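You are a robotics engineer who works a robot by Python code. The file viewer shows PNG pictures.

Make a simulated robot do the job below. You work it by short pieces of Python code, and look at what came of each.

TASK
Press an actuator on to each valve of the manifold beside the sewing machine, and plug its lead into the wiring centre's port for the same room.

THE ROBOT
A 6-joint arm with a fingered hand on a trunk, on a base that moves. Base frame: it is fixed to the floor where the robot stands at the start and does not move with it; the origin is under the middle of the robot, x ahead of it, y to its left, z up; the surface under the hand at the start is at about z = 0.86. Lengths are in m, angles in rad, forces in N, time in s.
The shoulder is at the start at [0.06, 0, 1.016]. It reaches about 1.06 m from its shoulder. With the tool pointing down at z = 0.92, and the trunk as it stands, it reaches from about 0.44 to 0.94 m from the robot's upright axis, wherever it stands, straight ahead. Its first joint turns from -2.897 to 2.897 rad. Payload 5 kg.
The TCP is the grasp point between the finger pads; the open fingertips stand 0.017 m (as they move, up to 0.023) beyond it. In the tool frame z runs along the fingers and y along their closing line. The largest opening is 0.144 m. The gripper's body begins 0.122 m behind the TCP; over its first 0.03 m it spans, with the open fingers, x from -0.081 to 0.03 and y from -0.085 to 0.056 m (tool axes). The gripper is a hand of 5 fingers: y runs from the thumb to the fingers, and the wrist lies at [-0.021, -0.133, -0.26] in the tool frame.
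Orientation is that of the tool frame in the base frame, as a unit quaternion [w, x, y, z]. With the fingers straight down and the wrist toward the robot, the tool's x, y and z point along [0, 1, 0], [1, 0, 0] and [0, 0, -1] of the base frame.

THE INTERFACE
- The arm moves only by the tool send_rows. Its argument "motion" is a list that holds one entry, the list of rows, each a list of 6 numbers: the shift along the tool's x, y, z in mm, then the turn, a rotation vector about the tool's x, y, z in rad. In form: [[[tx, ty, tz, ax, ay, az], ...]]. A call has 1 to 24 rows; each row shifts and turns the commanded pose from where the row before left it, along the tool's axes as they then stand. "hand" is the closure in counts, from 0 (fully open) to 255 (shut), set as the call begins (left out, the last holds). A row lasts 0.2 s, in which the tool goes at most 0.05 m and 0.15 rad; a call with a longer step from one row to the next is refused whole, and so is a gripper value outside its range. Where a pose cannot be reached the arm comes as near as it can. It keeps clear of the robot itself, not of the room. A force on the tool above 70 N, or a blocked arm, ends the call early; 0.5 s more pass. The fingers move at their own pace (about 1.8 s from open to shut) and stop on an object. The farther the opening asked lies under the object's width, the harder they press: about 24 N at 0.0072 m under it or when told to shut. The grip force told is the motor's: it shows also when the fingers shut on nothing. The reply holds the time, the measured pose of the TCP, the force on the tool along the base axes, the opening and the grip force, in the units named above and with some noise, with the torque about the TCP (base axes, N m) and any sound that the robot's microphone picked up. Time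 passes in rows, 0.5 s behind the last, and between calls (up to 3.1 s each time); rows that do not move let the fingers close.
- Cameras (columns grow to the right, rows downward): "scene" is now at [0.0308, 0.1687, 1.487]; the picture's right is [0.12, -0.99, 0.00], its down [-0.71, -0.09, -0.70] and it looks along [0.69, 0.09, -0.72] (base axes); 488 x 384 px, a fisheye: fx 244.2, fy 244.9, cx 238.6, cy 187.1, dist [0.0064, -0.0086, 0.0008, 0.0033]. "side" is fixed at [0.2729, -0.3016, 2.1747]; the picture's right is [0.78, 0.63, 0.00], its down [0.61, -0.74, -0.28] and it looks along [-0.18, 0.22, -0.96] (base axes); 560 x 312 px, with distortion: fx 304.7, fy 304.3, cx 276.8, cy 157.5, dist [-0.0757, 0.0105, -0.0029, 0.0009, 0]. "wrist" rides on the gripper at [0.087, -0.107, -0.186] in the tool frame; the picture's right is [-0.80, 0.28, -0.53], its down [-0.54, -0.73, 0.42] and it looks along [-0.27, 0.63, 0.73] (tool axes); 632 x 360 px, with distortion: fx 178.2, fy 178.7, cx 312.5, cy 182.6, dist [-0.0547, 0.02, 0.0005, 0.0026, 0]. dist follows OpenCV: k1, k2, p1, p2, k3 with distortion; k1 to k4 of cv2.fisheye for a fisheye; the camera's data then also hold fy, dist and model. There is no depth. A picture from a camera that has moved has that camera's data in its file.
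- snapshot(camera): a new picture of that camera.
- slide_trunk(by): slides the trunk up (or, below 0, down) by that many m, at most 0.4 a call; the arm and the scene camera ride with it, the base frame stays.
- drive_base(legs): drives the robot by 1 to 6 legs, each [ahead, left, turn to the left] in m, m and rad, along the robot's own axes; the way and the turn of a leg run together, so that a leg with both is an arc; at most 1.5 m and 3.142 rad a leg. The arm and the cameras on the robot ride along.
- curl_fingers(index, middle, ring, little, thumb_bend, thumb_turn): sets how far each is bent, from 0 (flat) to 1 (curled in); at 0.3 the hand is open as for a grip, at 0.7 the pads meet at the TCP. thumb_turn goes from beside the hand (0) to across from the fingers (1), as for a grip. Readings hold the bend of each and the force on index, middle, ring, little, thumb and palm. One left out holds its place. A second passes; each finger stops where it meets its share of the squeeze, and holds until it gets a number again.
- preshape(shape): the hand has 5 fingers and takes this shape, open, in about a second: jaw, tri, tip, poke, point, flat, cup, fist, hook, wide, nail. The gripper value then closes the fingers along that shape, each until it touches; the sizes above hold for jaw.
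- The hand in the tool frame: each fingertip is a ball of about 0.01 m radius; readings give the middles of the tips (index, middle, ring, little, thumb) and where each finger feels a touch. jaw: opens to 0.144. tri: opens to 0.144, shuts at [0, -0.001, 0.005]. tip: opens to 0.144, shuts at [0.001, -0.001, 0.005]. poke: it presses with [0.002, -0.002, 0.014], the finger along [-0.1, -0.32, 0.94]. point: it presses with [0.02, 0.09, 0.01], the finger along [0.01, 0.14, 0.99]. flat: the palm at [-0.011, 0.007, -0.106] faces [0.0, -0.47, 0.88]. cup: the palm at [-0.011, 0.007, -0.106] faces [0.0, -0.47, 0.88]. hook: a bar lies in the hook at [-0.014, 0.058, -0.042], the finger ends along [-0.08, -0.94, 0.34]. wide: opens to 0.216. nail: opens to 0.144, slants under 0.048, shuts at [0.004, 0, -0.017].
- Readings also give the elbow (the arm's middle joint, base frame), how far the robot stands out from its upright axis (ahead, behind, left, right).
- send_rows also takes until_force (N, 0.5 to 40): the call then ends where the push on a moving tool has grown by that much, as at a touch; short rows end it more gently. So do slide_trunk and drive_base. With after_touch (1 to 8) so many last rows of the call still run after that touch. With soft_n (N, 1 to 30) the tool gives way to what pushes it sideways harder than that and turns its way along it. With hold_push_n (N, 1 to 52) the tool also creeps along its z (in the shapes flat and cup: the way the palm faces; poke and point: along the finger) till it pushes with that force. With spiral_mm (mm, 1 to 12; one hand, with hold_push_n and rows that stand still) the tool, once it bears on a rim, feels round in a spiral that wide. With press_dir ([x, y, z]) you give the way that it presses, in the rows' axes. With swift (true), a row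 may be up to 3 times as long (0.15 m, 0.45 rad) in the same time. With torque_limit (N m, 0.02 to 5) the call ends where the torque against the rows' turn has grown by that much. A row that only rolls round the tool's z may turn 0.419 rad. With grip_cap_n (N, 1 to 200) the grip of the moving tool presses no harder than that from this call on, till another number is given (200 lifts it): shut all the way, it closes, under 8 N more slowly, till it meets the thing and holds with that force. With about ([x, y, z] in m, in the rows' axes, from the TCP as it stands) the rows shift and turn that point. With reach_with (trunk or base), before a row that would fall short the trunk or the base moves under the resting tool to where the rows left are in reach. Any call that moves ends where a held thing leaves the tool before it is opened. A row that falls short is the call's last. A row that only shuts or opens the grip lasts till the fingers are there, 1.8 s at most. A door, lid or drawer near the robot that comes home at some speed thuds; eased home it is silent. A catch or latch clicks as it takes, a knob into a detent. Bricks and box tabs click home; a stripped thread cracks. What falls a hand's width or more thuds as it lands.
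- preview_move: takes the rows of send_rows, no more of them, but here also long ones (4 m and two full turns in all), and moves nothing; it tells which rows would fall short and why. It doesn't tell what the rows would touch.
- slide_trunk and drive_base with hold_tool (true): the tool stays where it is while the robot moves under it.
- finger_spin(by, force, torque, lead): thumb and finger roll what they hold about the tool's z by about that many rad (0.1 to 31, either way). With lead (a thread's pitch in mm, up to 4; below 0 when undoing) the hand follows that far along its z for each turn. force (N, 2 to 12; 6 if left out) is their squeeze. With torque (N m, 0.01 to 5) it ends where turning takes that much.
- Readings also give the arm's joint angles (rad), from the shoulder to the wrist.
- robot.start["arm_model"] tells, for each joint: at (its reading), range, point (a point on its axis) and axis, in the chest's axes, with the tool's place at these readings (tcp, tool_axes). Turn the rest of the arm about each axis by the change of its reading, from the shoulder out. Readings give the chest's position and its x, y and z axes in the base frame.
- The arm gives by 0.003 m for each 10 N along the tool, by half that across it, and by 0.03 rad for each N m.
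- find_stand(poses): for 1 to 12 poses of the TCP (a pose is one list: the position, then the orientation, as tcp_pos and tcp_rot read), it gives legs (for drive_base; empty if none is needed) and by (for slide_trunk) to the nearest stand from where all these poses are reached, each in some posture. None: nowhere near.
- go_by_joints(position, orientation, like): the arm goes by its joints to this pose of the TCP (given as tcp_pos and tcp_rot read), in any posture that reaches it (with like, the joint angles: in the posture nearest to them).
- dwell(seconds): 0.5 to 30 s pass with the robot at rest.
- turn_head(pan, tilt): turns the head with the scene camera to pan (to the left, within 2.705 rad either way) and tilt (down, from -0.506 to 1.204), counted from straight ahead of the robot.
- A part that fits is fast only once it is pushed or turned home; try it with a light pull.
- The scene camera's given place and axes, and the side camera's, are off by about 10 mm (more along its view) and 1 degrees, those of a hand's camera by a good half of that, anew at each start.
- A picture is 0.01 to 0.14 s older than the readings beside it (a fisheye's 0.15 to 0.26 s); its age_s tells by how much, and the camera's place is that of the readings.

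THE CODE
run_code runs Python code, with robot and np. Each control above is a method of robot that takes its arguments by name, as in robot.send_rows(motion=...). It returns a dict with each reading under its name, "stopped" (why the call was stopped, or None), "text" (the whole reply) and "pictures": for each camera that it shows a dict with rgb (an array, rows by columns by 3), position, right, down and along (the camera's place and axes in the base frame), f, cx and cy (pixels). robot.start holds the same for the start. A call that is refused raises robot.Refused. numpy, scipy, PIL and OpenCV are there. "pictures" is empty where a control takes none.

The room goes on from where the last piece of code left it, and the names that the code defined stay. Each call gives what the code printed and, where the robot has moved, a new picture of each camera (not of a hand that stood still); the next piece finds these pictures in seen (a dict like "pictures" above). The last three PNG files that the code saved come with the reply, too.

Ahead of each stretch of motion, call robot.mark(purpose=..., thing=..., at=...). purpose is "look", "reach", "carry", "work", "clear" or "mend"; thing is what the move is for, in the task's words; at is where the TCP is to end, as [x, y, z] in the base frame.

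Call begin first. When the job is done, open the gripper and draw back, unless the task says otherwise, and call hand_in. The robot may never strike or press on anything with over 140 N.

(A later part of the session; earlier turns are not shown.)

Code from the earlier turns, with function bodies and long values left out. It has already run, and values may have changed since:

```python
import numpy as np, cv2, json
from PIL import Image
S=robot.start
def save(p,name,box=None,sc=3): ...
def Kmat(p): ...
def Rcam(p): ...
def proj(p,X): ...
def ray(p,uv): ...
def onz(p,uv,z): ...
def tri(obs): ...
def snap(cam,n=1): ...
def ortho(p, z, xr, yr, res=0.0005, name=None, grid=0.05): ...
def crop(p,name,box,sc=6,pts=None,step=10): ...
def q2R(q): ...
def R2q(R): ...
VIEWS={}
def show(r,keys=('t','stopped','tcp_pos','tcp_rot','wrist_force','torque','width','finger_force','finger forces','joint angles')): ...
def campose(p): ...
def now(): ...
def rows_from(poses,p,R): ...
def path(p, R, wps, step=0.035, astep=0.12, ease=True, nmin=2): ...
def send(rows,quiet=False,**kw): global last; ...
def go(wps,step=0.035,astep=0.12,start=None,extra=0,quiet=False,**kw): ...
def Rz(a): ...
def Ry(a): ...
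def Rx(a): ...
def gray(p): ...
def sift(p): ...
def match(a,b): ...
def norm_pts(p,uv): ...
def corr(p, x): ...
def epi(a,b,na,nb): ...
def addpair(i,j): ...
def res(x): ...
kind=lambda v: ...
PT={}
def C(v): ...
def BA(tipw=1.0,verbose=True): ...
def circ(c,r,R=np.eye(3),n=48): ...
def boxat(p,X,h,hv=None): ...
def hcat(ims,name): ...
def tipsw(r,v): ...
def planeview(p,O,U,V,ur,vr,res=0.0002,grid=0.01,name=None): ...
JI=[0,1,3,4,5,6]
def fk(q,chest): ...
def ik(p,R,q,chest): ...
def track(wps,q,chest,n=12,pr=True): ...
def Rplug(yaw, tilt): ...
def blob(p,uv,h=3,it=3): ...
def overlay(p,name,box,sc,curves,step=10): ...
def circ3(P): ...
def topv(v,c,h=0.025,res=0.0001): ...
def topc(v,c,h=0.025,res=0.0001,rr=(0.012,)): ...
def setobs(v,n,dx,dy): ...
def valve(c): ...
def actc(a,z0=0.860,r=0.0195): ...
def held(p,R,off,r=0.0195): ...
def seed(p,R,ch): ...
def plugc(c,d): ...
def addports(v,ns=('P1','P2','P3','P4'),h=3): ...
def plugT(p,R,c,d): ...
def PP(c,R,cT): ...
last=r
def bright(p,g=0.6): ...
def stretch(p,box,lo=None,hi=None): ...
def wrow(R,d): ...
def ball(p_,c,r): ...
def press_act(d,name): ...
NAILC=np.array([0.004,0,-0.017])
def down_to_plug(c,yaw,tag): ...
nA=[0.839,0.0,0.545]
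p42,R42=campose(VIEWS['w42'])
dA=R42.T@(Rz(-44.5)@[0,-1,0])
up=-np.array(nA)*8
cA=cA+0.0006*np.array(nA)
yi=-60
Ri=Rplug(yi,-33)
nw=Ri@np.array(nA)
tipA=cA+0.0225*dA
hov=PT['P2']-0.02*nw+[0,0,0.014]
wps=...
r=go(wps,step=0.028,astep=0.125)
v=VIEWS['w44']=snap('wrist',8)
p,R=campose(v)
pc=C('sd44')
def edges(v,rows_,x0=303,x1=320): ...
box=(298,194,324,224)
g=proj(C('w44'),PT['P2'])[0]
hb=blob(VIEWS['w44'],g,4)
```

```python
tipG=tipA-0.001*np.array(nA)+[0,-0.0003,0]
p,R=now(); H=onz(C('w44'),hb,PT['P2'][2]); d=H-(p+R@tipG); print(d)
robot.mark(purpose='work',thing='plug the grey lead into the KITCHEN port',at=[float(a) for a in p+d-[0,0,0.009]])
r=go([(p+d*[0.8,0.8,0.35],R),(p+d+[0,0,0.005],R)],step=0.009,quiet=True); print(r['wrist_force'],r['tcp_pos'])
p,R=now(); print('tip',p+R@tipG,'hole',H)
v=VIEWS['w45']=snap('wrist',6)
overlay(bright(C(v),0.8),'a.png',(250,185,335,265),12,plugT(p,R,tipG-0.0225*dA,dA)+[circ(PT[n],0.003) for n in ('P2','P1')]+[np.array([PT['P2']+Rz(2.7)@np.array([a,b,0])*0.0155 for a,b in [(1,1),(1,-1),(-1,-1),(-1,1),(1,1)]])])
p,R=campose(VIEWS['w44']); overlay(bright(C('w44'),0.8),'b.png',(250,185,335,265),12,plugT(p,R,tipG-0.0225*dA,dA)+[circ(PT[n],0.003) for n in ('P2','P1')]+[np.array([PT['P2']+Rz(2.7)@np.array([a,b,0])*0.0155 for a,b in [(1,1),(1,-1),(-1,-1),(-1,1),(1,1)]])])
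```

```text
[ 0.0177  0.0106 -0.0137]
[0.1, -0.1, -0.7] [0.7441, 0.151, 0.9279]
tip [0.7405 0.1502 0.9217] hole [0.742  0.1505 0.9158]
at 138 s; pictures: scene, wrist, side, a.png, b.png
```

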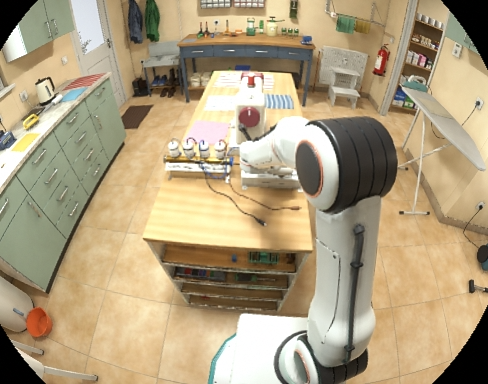

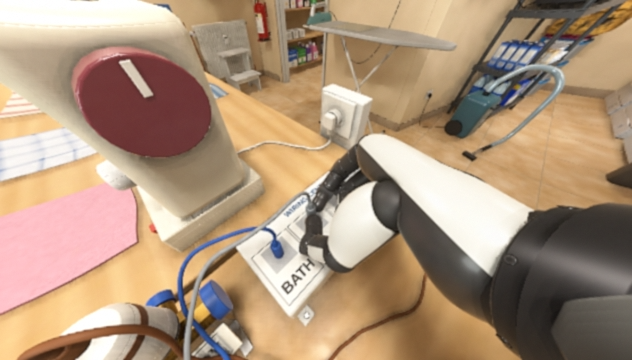

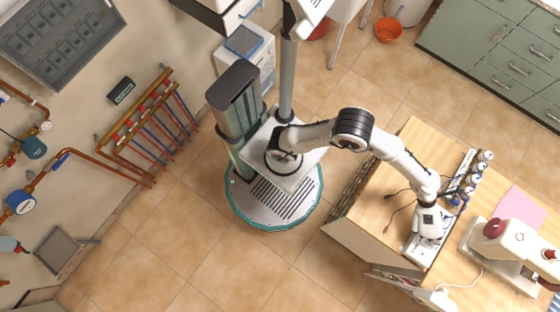

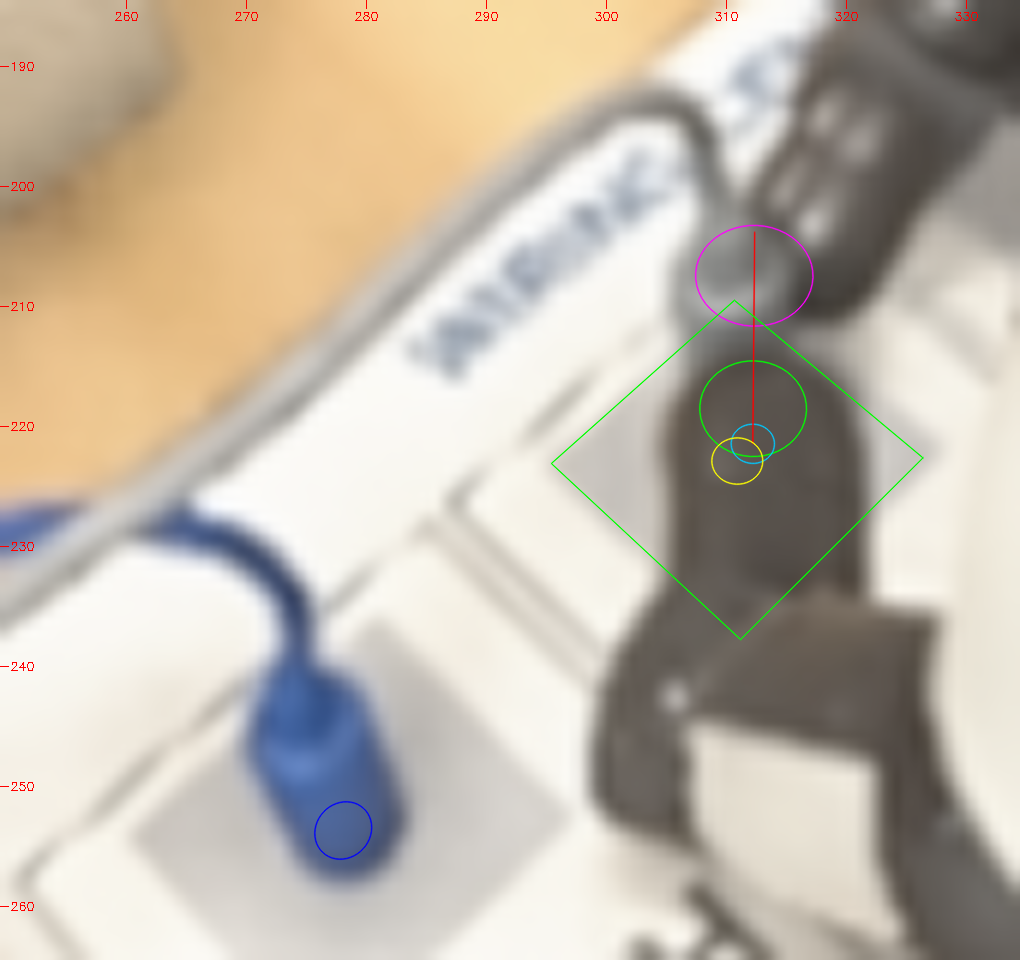

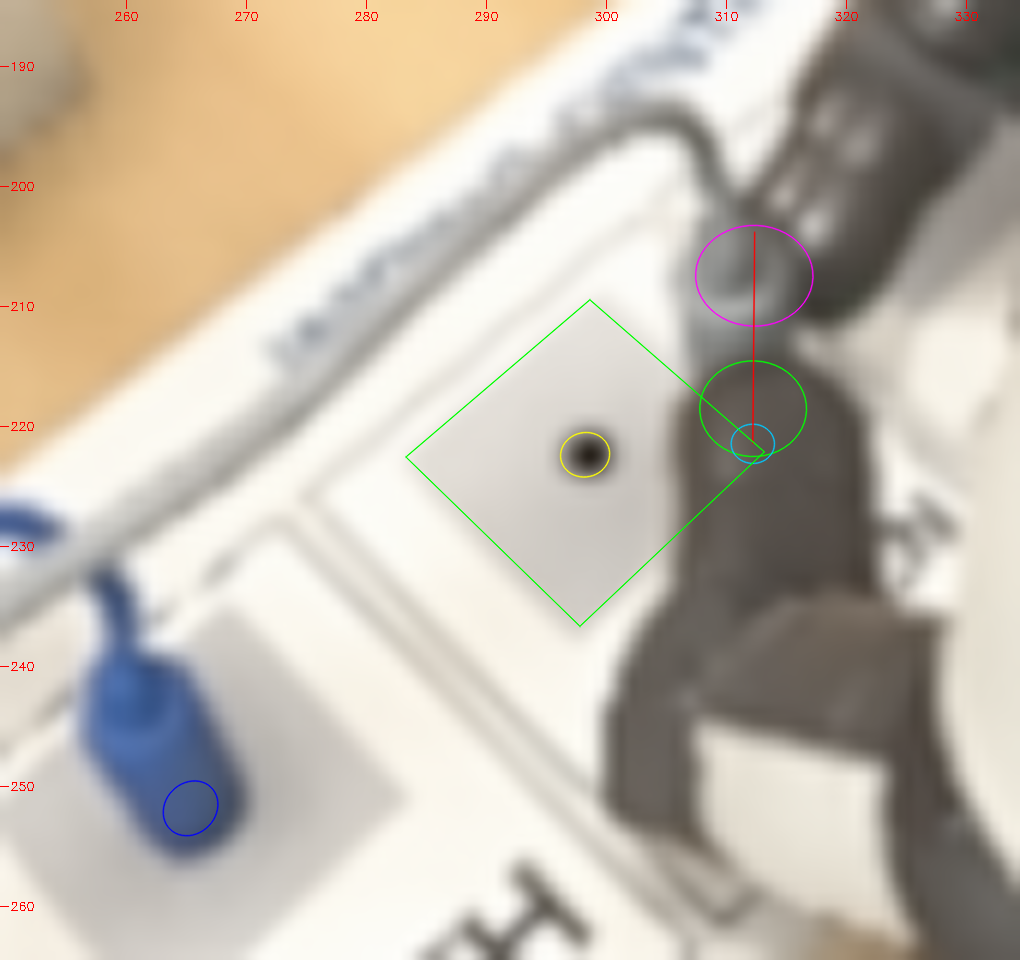

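```python
p,R=now(); d=np.array([0.0011,-0.0003,0])
r=go([(p+d+[0,0,-0.003],R),(p+d+[0,0,-0.018],R)],step=0.002,until_force=4); print(r['fingertips'])
v=VIEWS['w46']=snap('wrist',6); p,R=campose(v); print('tip',p+R@tipG)
def sq(n): return np.array([PT[n]+Rz(2.7)@np.array([a,b,0])*0.0155 for a,b in [(1,1),(1,-1),(-1,-1),(-1,1),(1,1)]])
overlay(bright(C(v),0.8),'a.png',(285,190,335,245),18,plugT(p,R,tipG-0.0225*dA,dA)+[circ(PT['P2'],0.003),sq('P2')])
```

```text
t : 140.0
stopped : stopped in row 6: the held thing left the tool; the commanded pose is now the measured one
tcp_pos : [0.7464, 0.1492, 0.9206]
tcp_rot : [-0.074, 0.926, 0.25, 0.275]
wrist_force : [0.2, 0.1, 0.0]
torque : [-0.01, -0.01, -0.02]
width : 0.0
finger_force : 9.0
finger forces : [0.1, 0.1, 0.0, 0.0, 0.0, 0.0]
joint angles : [-0.367, 0.463, 0.0, 1.881, -1.532, 0.656, 2.571]
  + joints allow a turn about the tool's z of : [2.793, -0.524]
  + stopped in row 6 : the held thing left the tool; the commanded pose is now the measured one
[[0.0049, 0.0085, -0.0149], [-0.0119, -0.0063, -0.0671], [-0.0346, -0.0098, -0.0792], [-0.0514, -0.0124, -0.0881], [0.0024, -0.01, -0.0184]]
tip [0.7423 0.1496 0.9133]
at 140 s; pictures: scene, wrist, side, a.png
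```

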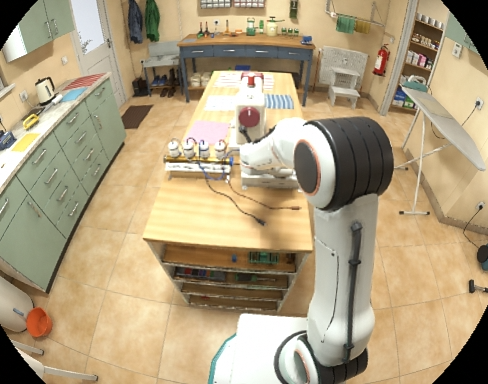

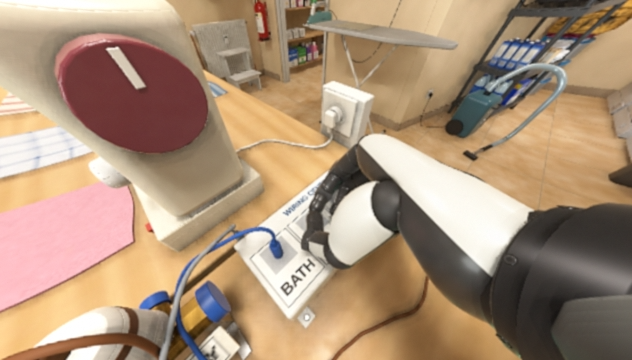

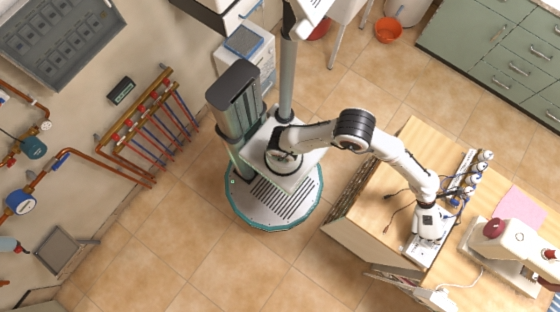

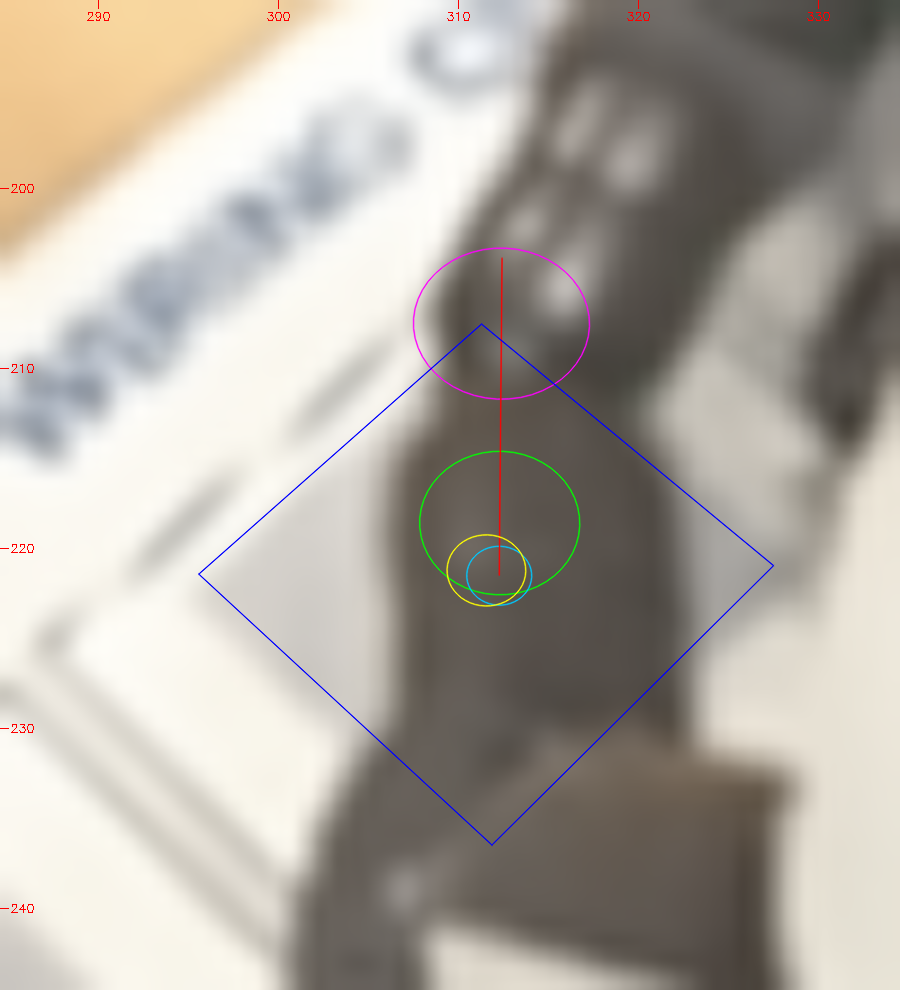

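```python
crop(VIEWS['w46'],'a.png',(140,190,330,360),7)
VIEWS['sd46']=snap('side',10); crop(VIEWS['sd46'],'b.png',(405,150,505,260),11)
VIEWS['sc46']=snap('scene',10); crop(VIEWS['sc46'],'c.png',(160,125,280,215),11)
print(last['text'])
```

```text
t: 140.0
tcp_pos: [0.7464, 0.1492, 0.9206]
tcp_rot: [-0.074, 0.926, 0.25, 0.275]
wrist_force: [0.2, 0.1, 0.0]
torque: [-0.01, -0.01, -0.02]
width: 0.0
finger_force: 9.0
shape: nail
bend: [0.75, 0.93, 0.95, 0.96, 0.57, 1.0]
finger forces: [0.1, 0.1, 0.0, 0.0, 0.0, 0.0]
fingertips: [[0.0049, 0.0085, -0.0149], [-0.0119, -0.0063, -0.0671], [-0.0346, -0.0098, -0.0792], [-0.0514, -0.0124, -0.0881], [0.0024, -0.01, -0.0184]]
joint angles: [-0.367, 0.463, 0.0, 1.881, -1.532, 0.656, 2.571]
elbow: [0.2418, 0.0698, 1.3878]
joints allow a turn about the tool's z of: [2.793, -0.524]
trunk travel left (down, up): [-0.497, 0.093]
robot x, y, heading: [-0.003, -0.0016, 0.001]
stands out: [0.773, 0.319, 0.319, 0.319]
chest position: [0.0011, 0.0008, 1.088]
chest axes: [[1.0, 0.0, -0.0012], [0.0, 1.0, -0.0009], [0.0012, 0.0009, 1.0]]
head pan, tilt: [0.124, 0.799]
stopped in row 6: the held thing left the tool; the commanded pose is now the measured one
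at 140 s; pictures: a.png, b.png, c.png
```

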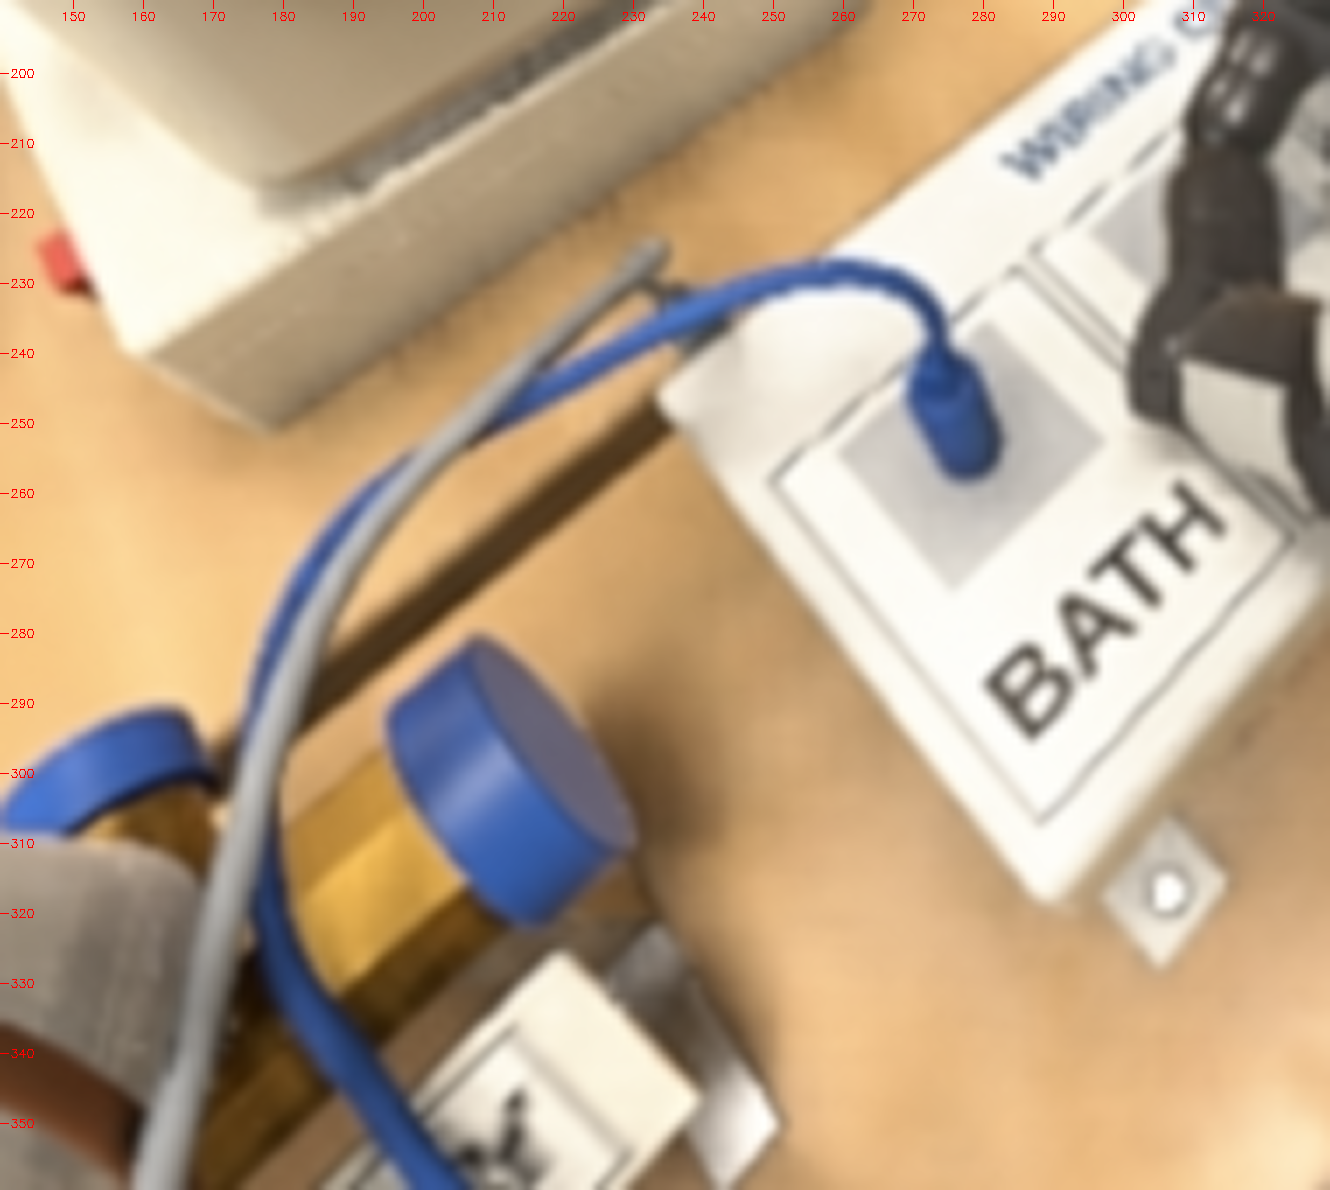

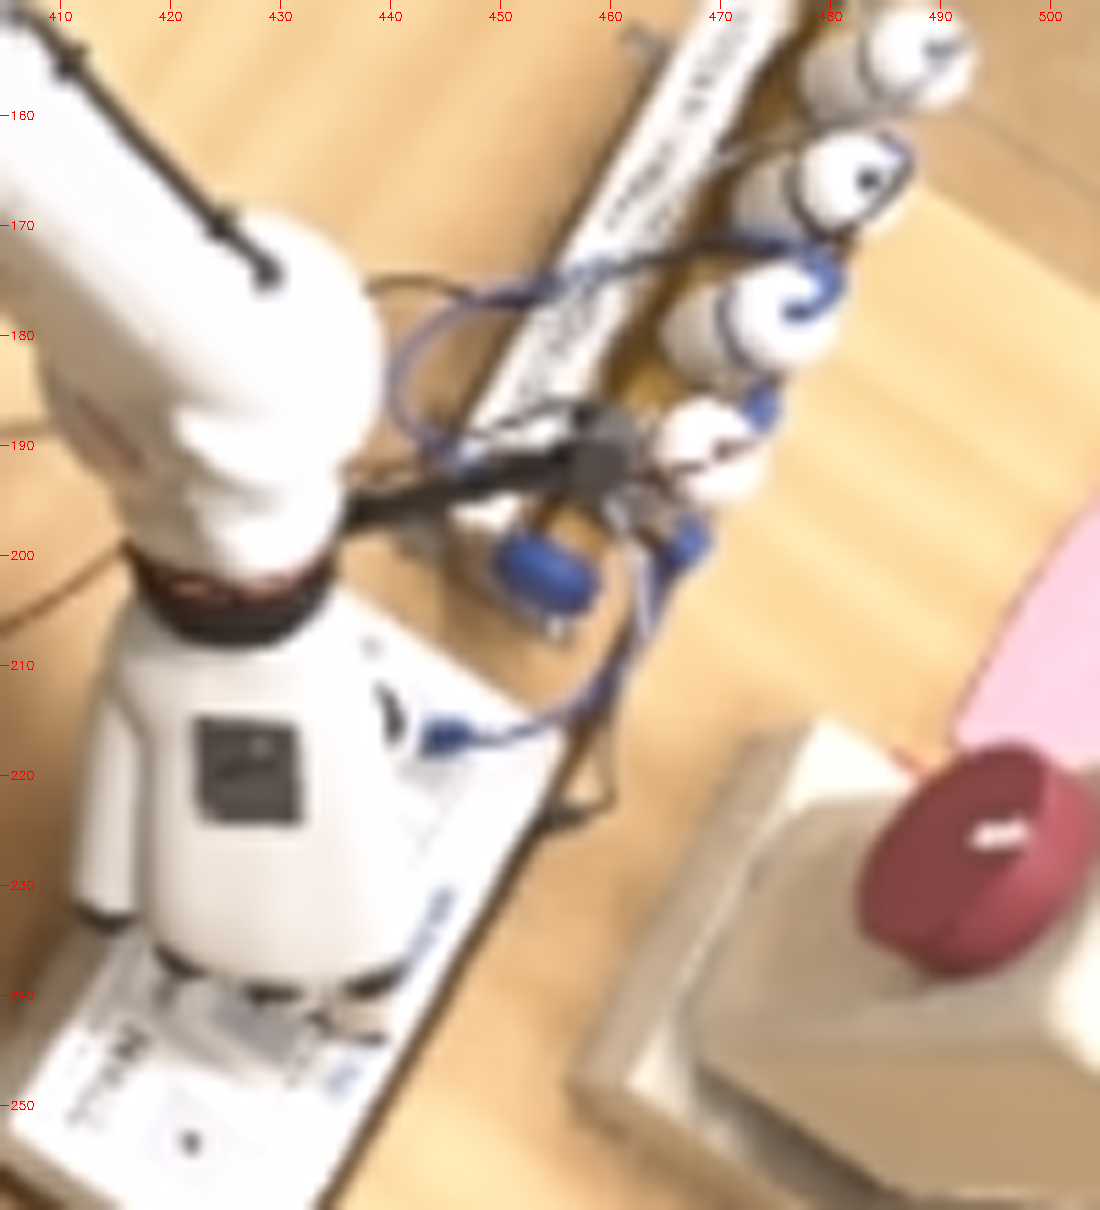

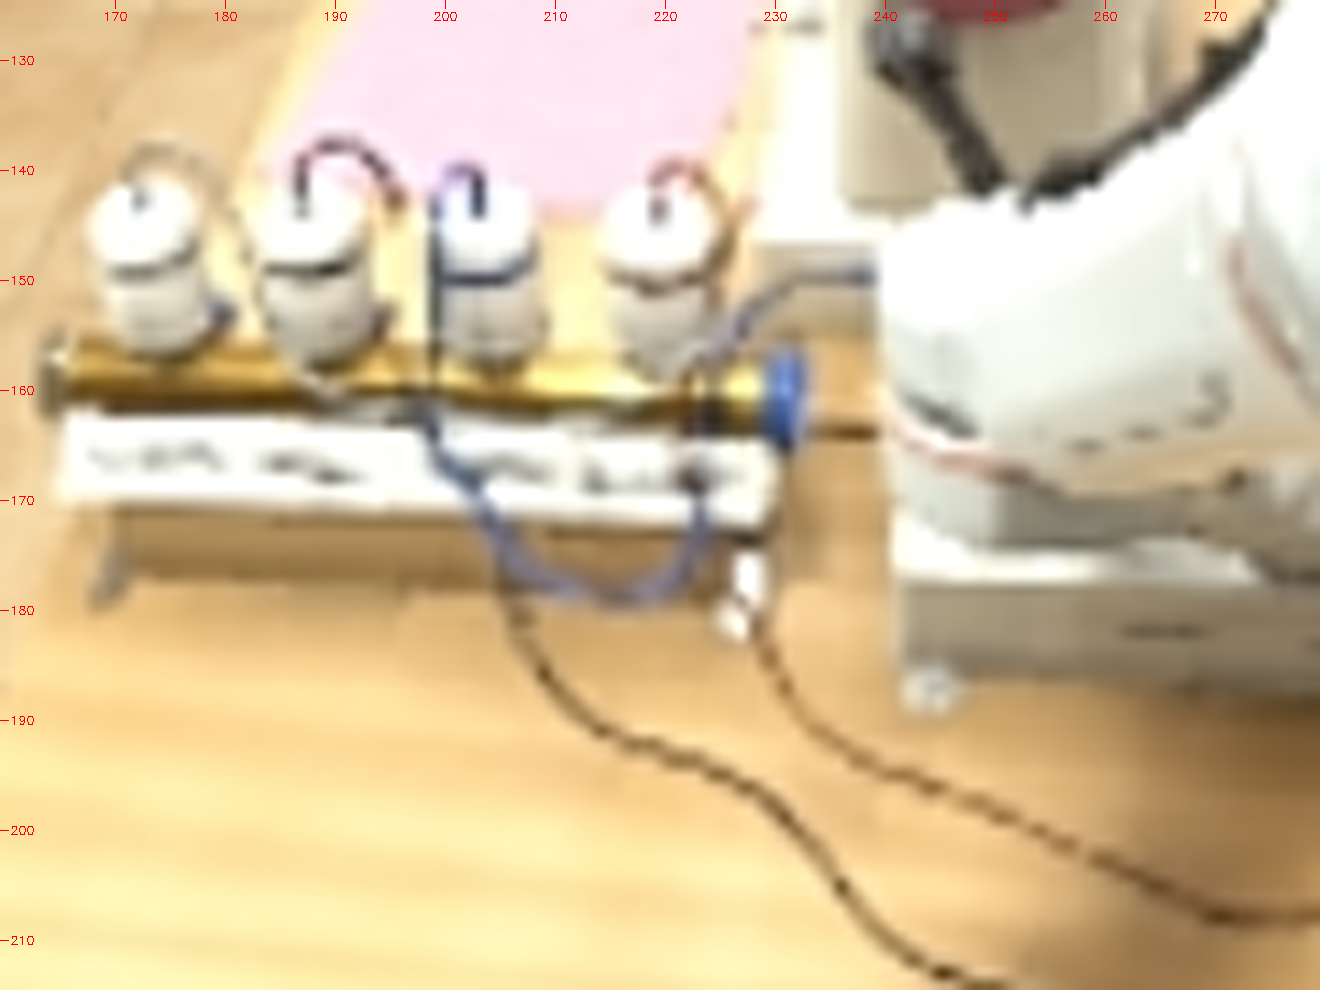

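```python
pw=C('w46'); ps=C('sd46'); pc=C('sc46')
for nm,a,b in [('apex',(233.6,225.5),(460.3,222.2)),('relief',(234.5,231.3),(457.2,223.3)),('body',(240,236),(454.3,224.0)),('cross',(207,250),(459.5,212.5)),('bluetop',(273.7,243.5),(446.3,216.3))]:
    print(nm,*tri([(pw,a),(ps,b)]))
print('WC corner',onz(pw,(233.2,246.5),0.9158),'machine base',onz(pw,(178,251.5),0.861),onz(pw,(262,194),0.861))
# wheel and body of the sewing machine
print('wheel mark',tri([(C('w0'),(376.5,112.5)),(C('w1'),(345.5,85.3)),(C('sd0'),(495.3,225.3))]))
hcat([overlay(pw,None,(215,212,260,257),16,[],step=5),overlay(ps,None,(445,205,472,235),24,[],step=5)],'a.png')
crop(VIEWS['w46'],'b.png',(0,0,330,360),3,step=20)
```

```text
apex [0.8078 0.234  0.9224] [array([-1.5, -0.7]), array([-0.6, -0. ])]
relief [0.8149 0.2363 0.8933] [array([0.7, 0.4]), array([0.3, 0. ])]
body [0.8148 0.2342 0.8731] [array([0.7, 0.4]), array([0.3, 0. ])]
cross [0.7862 0.2674 0.9335] [array([4.4, 1. ]), array([ 1.3, -0.2])]
bluetop [0.7404 0.2105 0.9447] [array([-0.2, -0.3]), array([-0.1, -0. ])]
WC corner [0.784  0.2474 0.9158] machine base [0.8673 0.3201 0.861 ] [0.8705 0.1611 0.861 ]
wheel mark (array([0.8459, 0.231 , 1.0976]), [array([0.3, 0.3]), array([-0.5, -0.4]), array([0. , 0.1])])
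at 140 s; pictures: a.png, b.png
```

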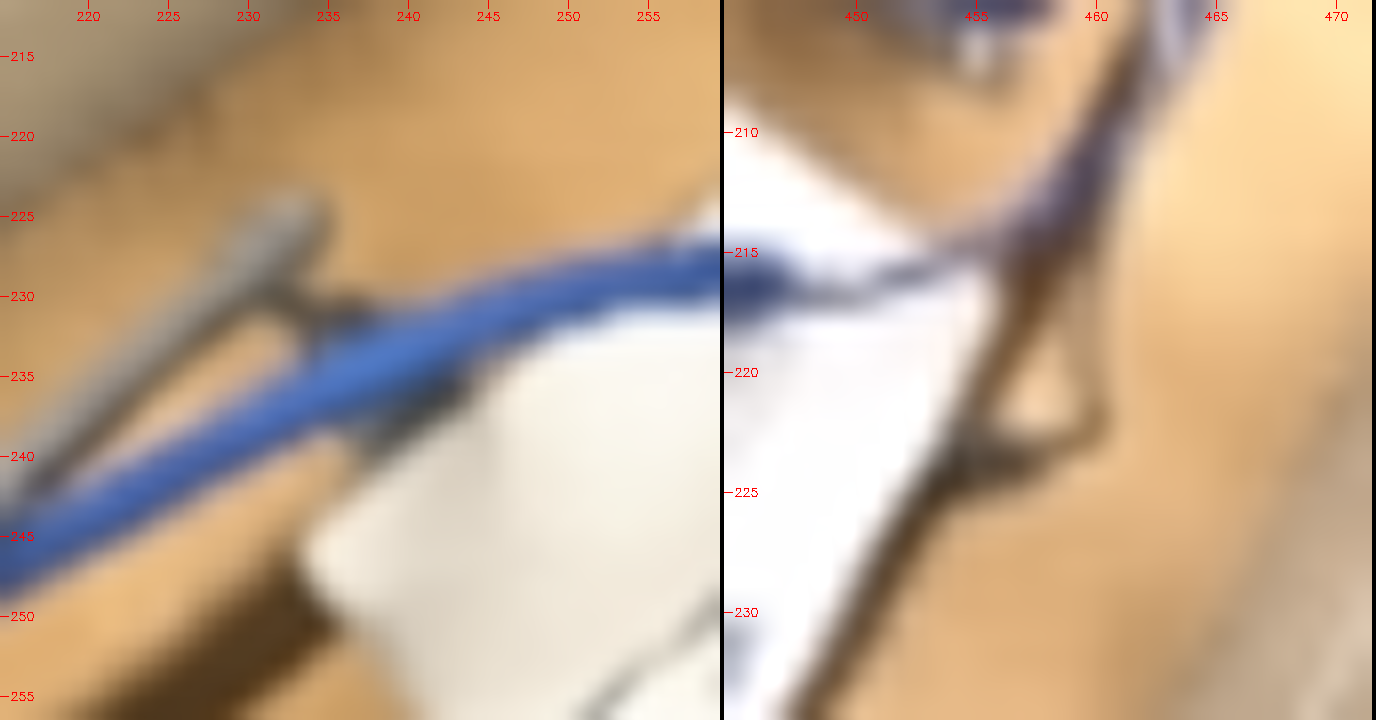

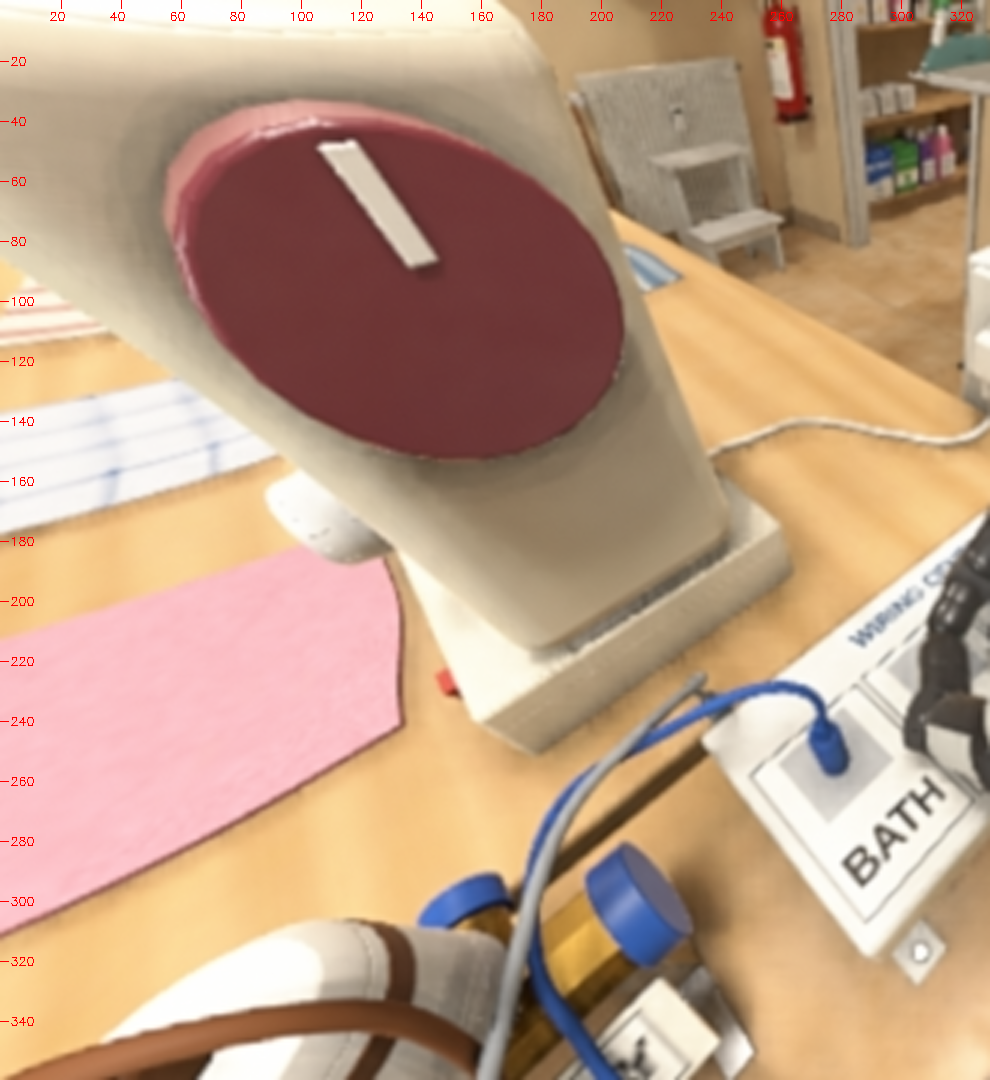

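```python
chest=np.array(last['chest position']); q=np.array(last['joint angles'])
def allik(p,R,ch):
    az=np.arctan2(p[1],p[0]-0.06); sols=[]
    for j5 in (-2.4,-1.2,0,1.2,2.4):
        for j6 in (-1.6,-0.8,0.8,1.6):
            for j7 in (-2,0,2):
                qq,e,sv=ik(np.array(p),R,np.array([-az,0.5,0,1.4,j5,j6,j7]),ch)
                qq=(qq+np.pi)%(2*np.pi)-np.pi
                if e<1e-3 and qq[3]>0 and abs(qq[0])<1.6 and not any(np.abs(qq-s[0]).max()<0.02 for s in sols): sols.append((qq,sv))
    return sols
TIPC=np.array([0.0005,-0.0005,0.005])
poses={'grey direct':PP((0.815,0.235,0.895),Rplug(100,30),TIPC),'P2 t30':PP(PT['P2']+[0,0,0.02],Rplug(100,30),TIPC),'P2 t60':PP(PT['P2']+[0,0,0.015],Rplug(115,60),NAILC),
'brown':PP((0.588,0.03,0.873),Rplug(183,-30),NAILC),'P3':PP(PT['P3']+[0,0,0.015],Rplug(120,60),NAILC),'black':PP((0.513,0.155,0.873),Rplug(145,-30),NAILC),'P4':PP(PT['P4']+[0,0,0.015],Rplug(120,60),NAILC)}
for cz in (1.088,0.9):
  for k,(p_,R_) in poses.items():
    print(cz,k,[(s[0][JI].round(2).tolist(),round(s[1],3)) for s in allik(p_,R_,np.array([0,0,cz]))])
```

```text
1.088 grey direct [([-0.13, 0.85, 1.21, -1.92, -1.01, 1.04], np.float64(0.079)), ([-0.13, 0.85, 1.21, 0.69, 1.01, -2.64], np.float64(0.081))]
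1.088 P2 t30 [([-0.0, 0.58, 1.56, -1.86, -1.06, 0.9], np.float64(0.095)), ([-0.0, 0.58, 1.56, 0.71, 1.06, -2.81], np.float64(0.097))]
1.088 P2 t60 [([0.09, 0.67, 1.71, -1.3, -1.24, -0.04], np.float64(0.108)), ([0.09, 0.67, 1.71, 1.15, 1.24, 2.42], np.float64(0.11))]
1.088 brown [([-0.27, 0.96, 1.18, -2.63, -2.21, 1.23], np.float64(0.072)), ([-0.27, 0.96, 1.18, -1.05, 2.2, 2.81], np.float64(0.07))]
1.088 P3 [([0.21, 0.73, 1.58, -1.39, -1.43, 0.07], np.float64(0.108)), ([0.21, 0.73, 1.58, 0.93, 1.43, 2.39], np.float64(0.112))]
1.088 black [([-0.3, 0.95, 1.21, -2.13, -2.2, 1.82], np.float64(0.074)), ([-0.3, 0.95, 1.21, -0.54, 2.2, -2.88], np.float64(0.078))]
1.088 P4 [([0.3, 0.78, 1.51, -1.43, -1.53, 0.12], np.float64(0.105)), ([0.3, 0.78, 1.51, 0.82, 1.53, 2.36], np.float64(0.109))]
0.9 grey direct [([-0.13, 0.71, 0.98, -2.01, -1.3, 1.48], np.float64(0.068)), ([-0.13, 0.71, 0.98, 0.4, 1.3, -2.39], np.float64(0.071))]
0.9 P2 t30 [([-0.0, 0.43, 1.31, -1.95, -1.37, 1.36], np.float64(0.089)), ([-0.0, 0.43, 1.31, 0.42, 1.37, -2.55], np.float64(0.094))]
0.9 P2 t60 [([0.09, 0.4, 1.61, -1.47, -1.32, 0.4], np.float64(0.106)), ([0.09, 0.4, 1.61, 0.93, 1.32, 2.8], np.float64(0.11))]
0.9 brown [([-0.27, 0.76, 1.06, -2.04, -2.97, 1.76], np.float64(0.016)), ([-0.27, 0.76, 1.06, -1.7, 2.97, 2.09], np.float64(0.016))]
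0.9 P3 [([0.21, 0.48, 1.48, -1.46, -1.56, 0.47], np.float64(0.102)), ([0.21, 0.48, 1.48, 0.77, 1.56, 2.7], np.float64(0.108))]
0.9 black [([-0.3, 0.74, 1.08, -1.46, -2.99, 2.54], np.float64(0.016)), ([-0.3, 0.74, 1.08, -1.15, 2.99, 2.85], np.float64(0.016))]
0.9 P4 [([0.3, 0.54, 1.4, -1.44, -1.68, 0.52], np.float64(0.097)), ([0.3, 0.54, 1.4, 0.68, 1.68, 2.64], np.float64(0.104))]
at 140 s; pictures: none, as the robot has not moved
```

```python
for k,cam in (('w47','wrist'),('sd47','side'),('sc47','scene')):
    VIEWS[k]=snap(cam,6)
Image.fromarray(cv2.resize(np.clip(VIEWS['w47']['rgb'],0,255).astype(np.uint8),None,fx=2,fy=2,interpolation=cv2.INTER_CUBIC)).save('a.png')
Image.fromarray(cv2.resize(np.clip(VIEWS['sd47']['rgb'],0,255).astype(np.uint8),None,fx=2.3,fy=2.3,interpolation=cv2.INTER_CUBIC)).save('b.png')
Image.fromarray(cv2.resize(np.clip(VIEWS['sc47']['rgb'],0,255).astype(np.uint8),None,fx=2.3,fy=2.3,interpolation=cv2.INTER_CUBIC)).save('c.png')
```

```text
at 140 s; pictures: a.png, b.png, c.png
```

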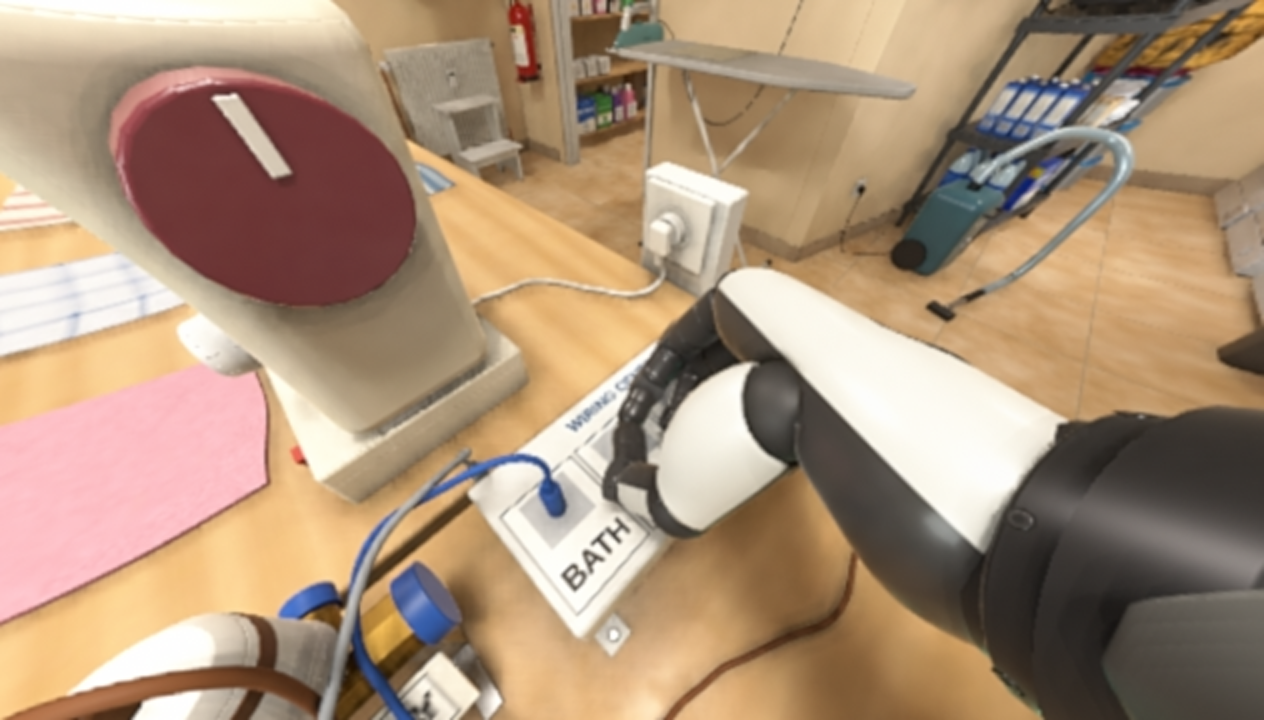

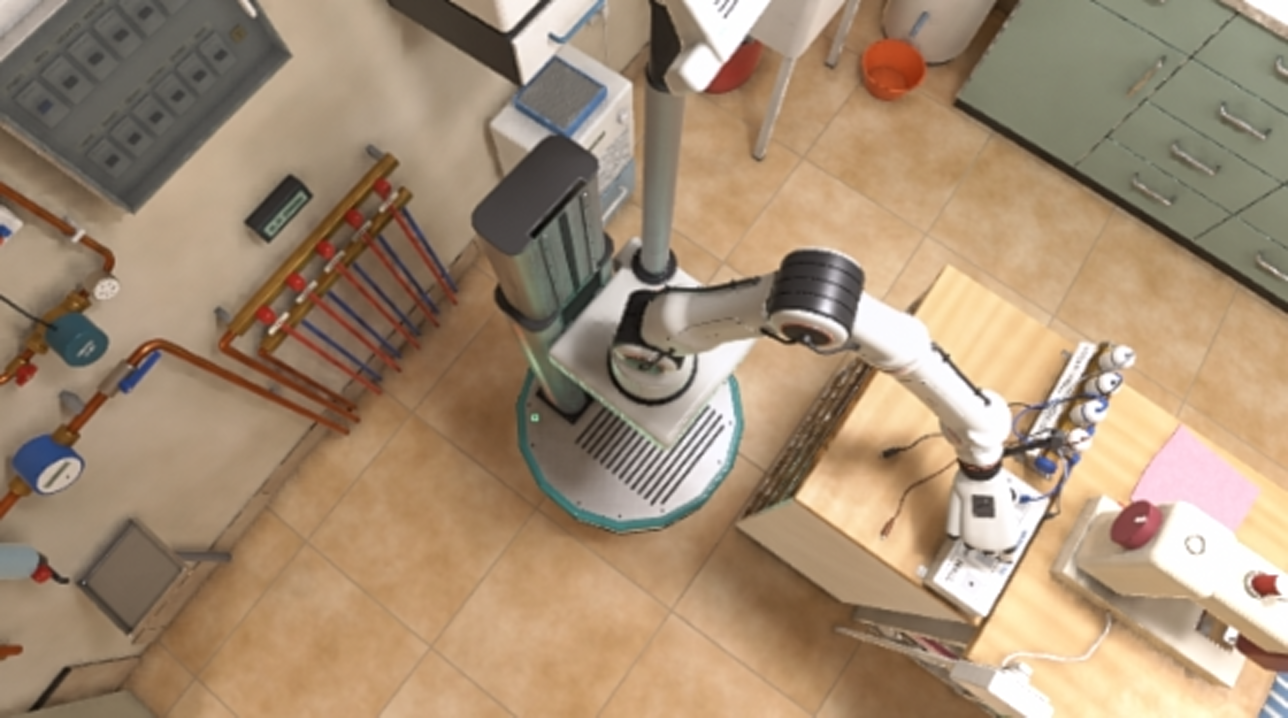

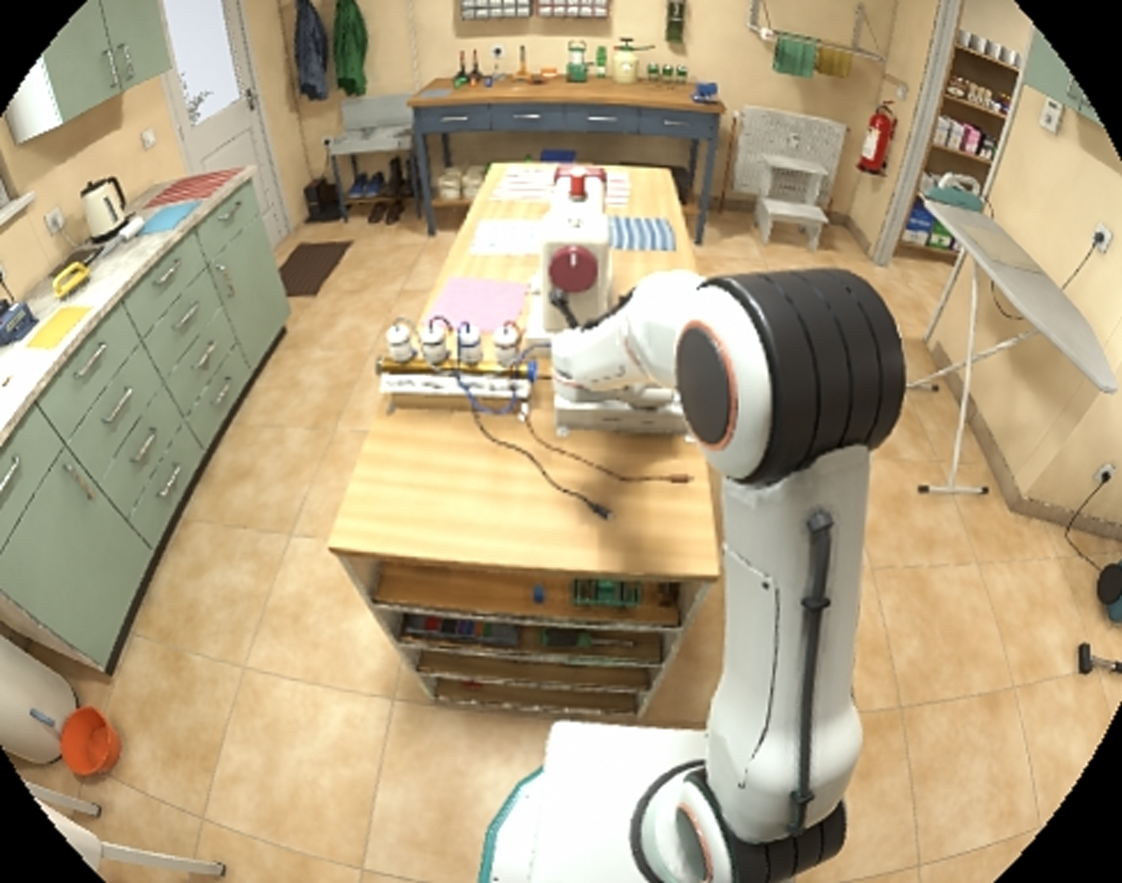

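```python
w=C('w47'); sd=C('sd47'); sc=C('sc47')
G=np.array([0.815,0.235,0.878])
a=crop(w,None,(160,200,300,340),6,step=10)
b=crop(sd,None,boxat(sd,[0.77,0.27,0.93],40),10,step=10)
hcat([a,b],'a.png')
print(S.keys())
print(S['text'] if 'text' in S else '')
```

```text
dict_keys(['stopped', 'text', 't', 'tcp_pos', 'tcp_rot', 'wrist_force', 'torque', 'width', 'finger_force', 'shape', 'bend', 'finger forces', 'fingertips', 'joint angles', 'elbow', 'trunk travel left (down, up)', 'robot x, y, heading', 'stands out', 'chest position', 'chest axes', 'head pan, tilt', 'pictures', 'arm_model'])
t: 0.0
tcp_pos: [0.4295, 0.3256, 1.0964]
tcp_rot: [0.0, 0.707, 0.707, 0.0]
wrist_force: [0.3, -0.2, -0.3]
torque: [-0.02, 0.04, 0.01]
width: 0.1436
finger_force: 0.1
shape: jaw
bend: [0.3, 0.3, 0.3, 0.3, 0.3, 0.97]
finger forces: [0.0, 0.0, 0.0, 0.1, 0.0, 0.0]
fingertips: [[0.0088, 0.0811, 0.0048], [-0.0164, 0.082, 0.0063], [-0.0396, 0.0829, -0.0005], [-0.061, 0.0792, -0.026], [0.0002, -0.0833, 0.0029]]
joint angles: [-0.909, -0.188, 0.0, 1.885, -0.922, 1.278, 0.731]
elbow: [0.044, -0.0224, 1.3697]
trunk travel left (down, up): [-0.425, 0.165]
robot x, y, heading: [-0.003, -0.0016, 0.001]
stands out: [0.537, 0.319, 0.431, 0.319]
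chest position: [-0.0014, 0.0015, 1.0167]
chest axes: [[1.0, 0.0, -0.0002], [0.0, 1.0, -0.0011], [0.0002, 0.0011, 1.0]]
head pan, tilt: [0.124, 0.799]
at 140 s; pictures: a.png
```

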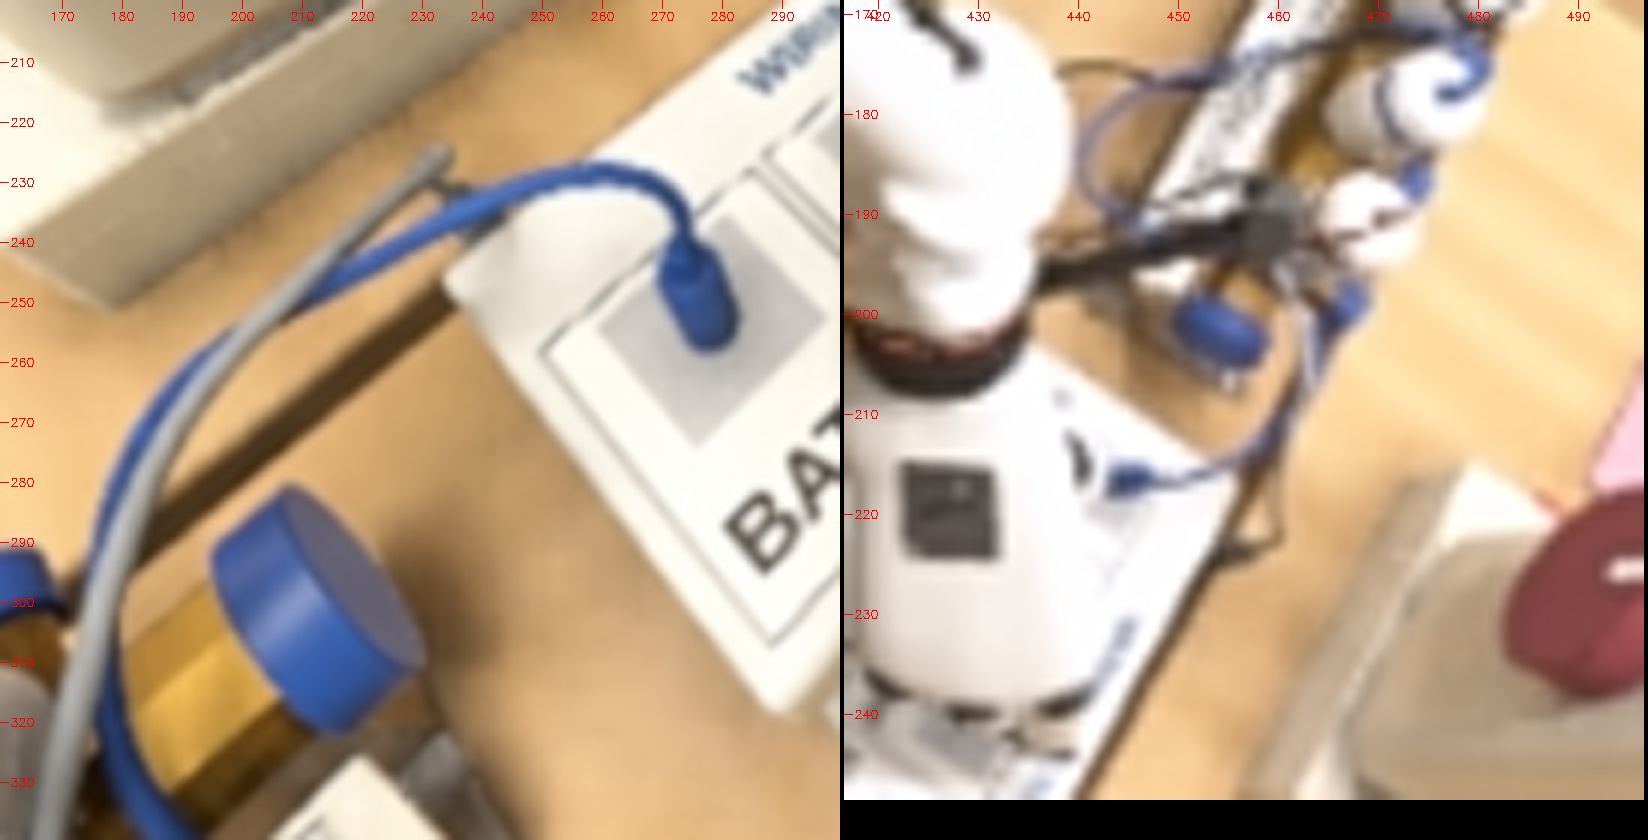

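```python
for k,cam in (('sd47','side'),('sc47','scene'),('w47','wrist')):
    VIEWS[k]=snap(cam,16)
w=C('w47'); sd=C('sd47'); sc=C('sc47')
print(w['position'],sd['position'],sc['position'])
crop(sd,'a.png',(425,140,505,235),11,step=10)
crop(sc,'b.png',(160,128,260,198),13,step=10)
crop(w,'c.png',(0,200,320,360),5,step=20)
```

```text
[0.6577 0.2308 1.1366] [ 0.2712 -0.2994  2.1767] [0.0203 0.1555 1.5614]
at 140 s; pictures: a.png, b.png, c.png
```

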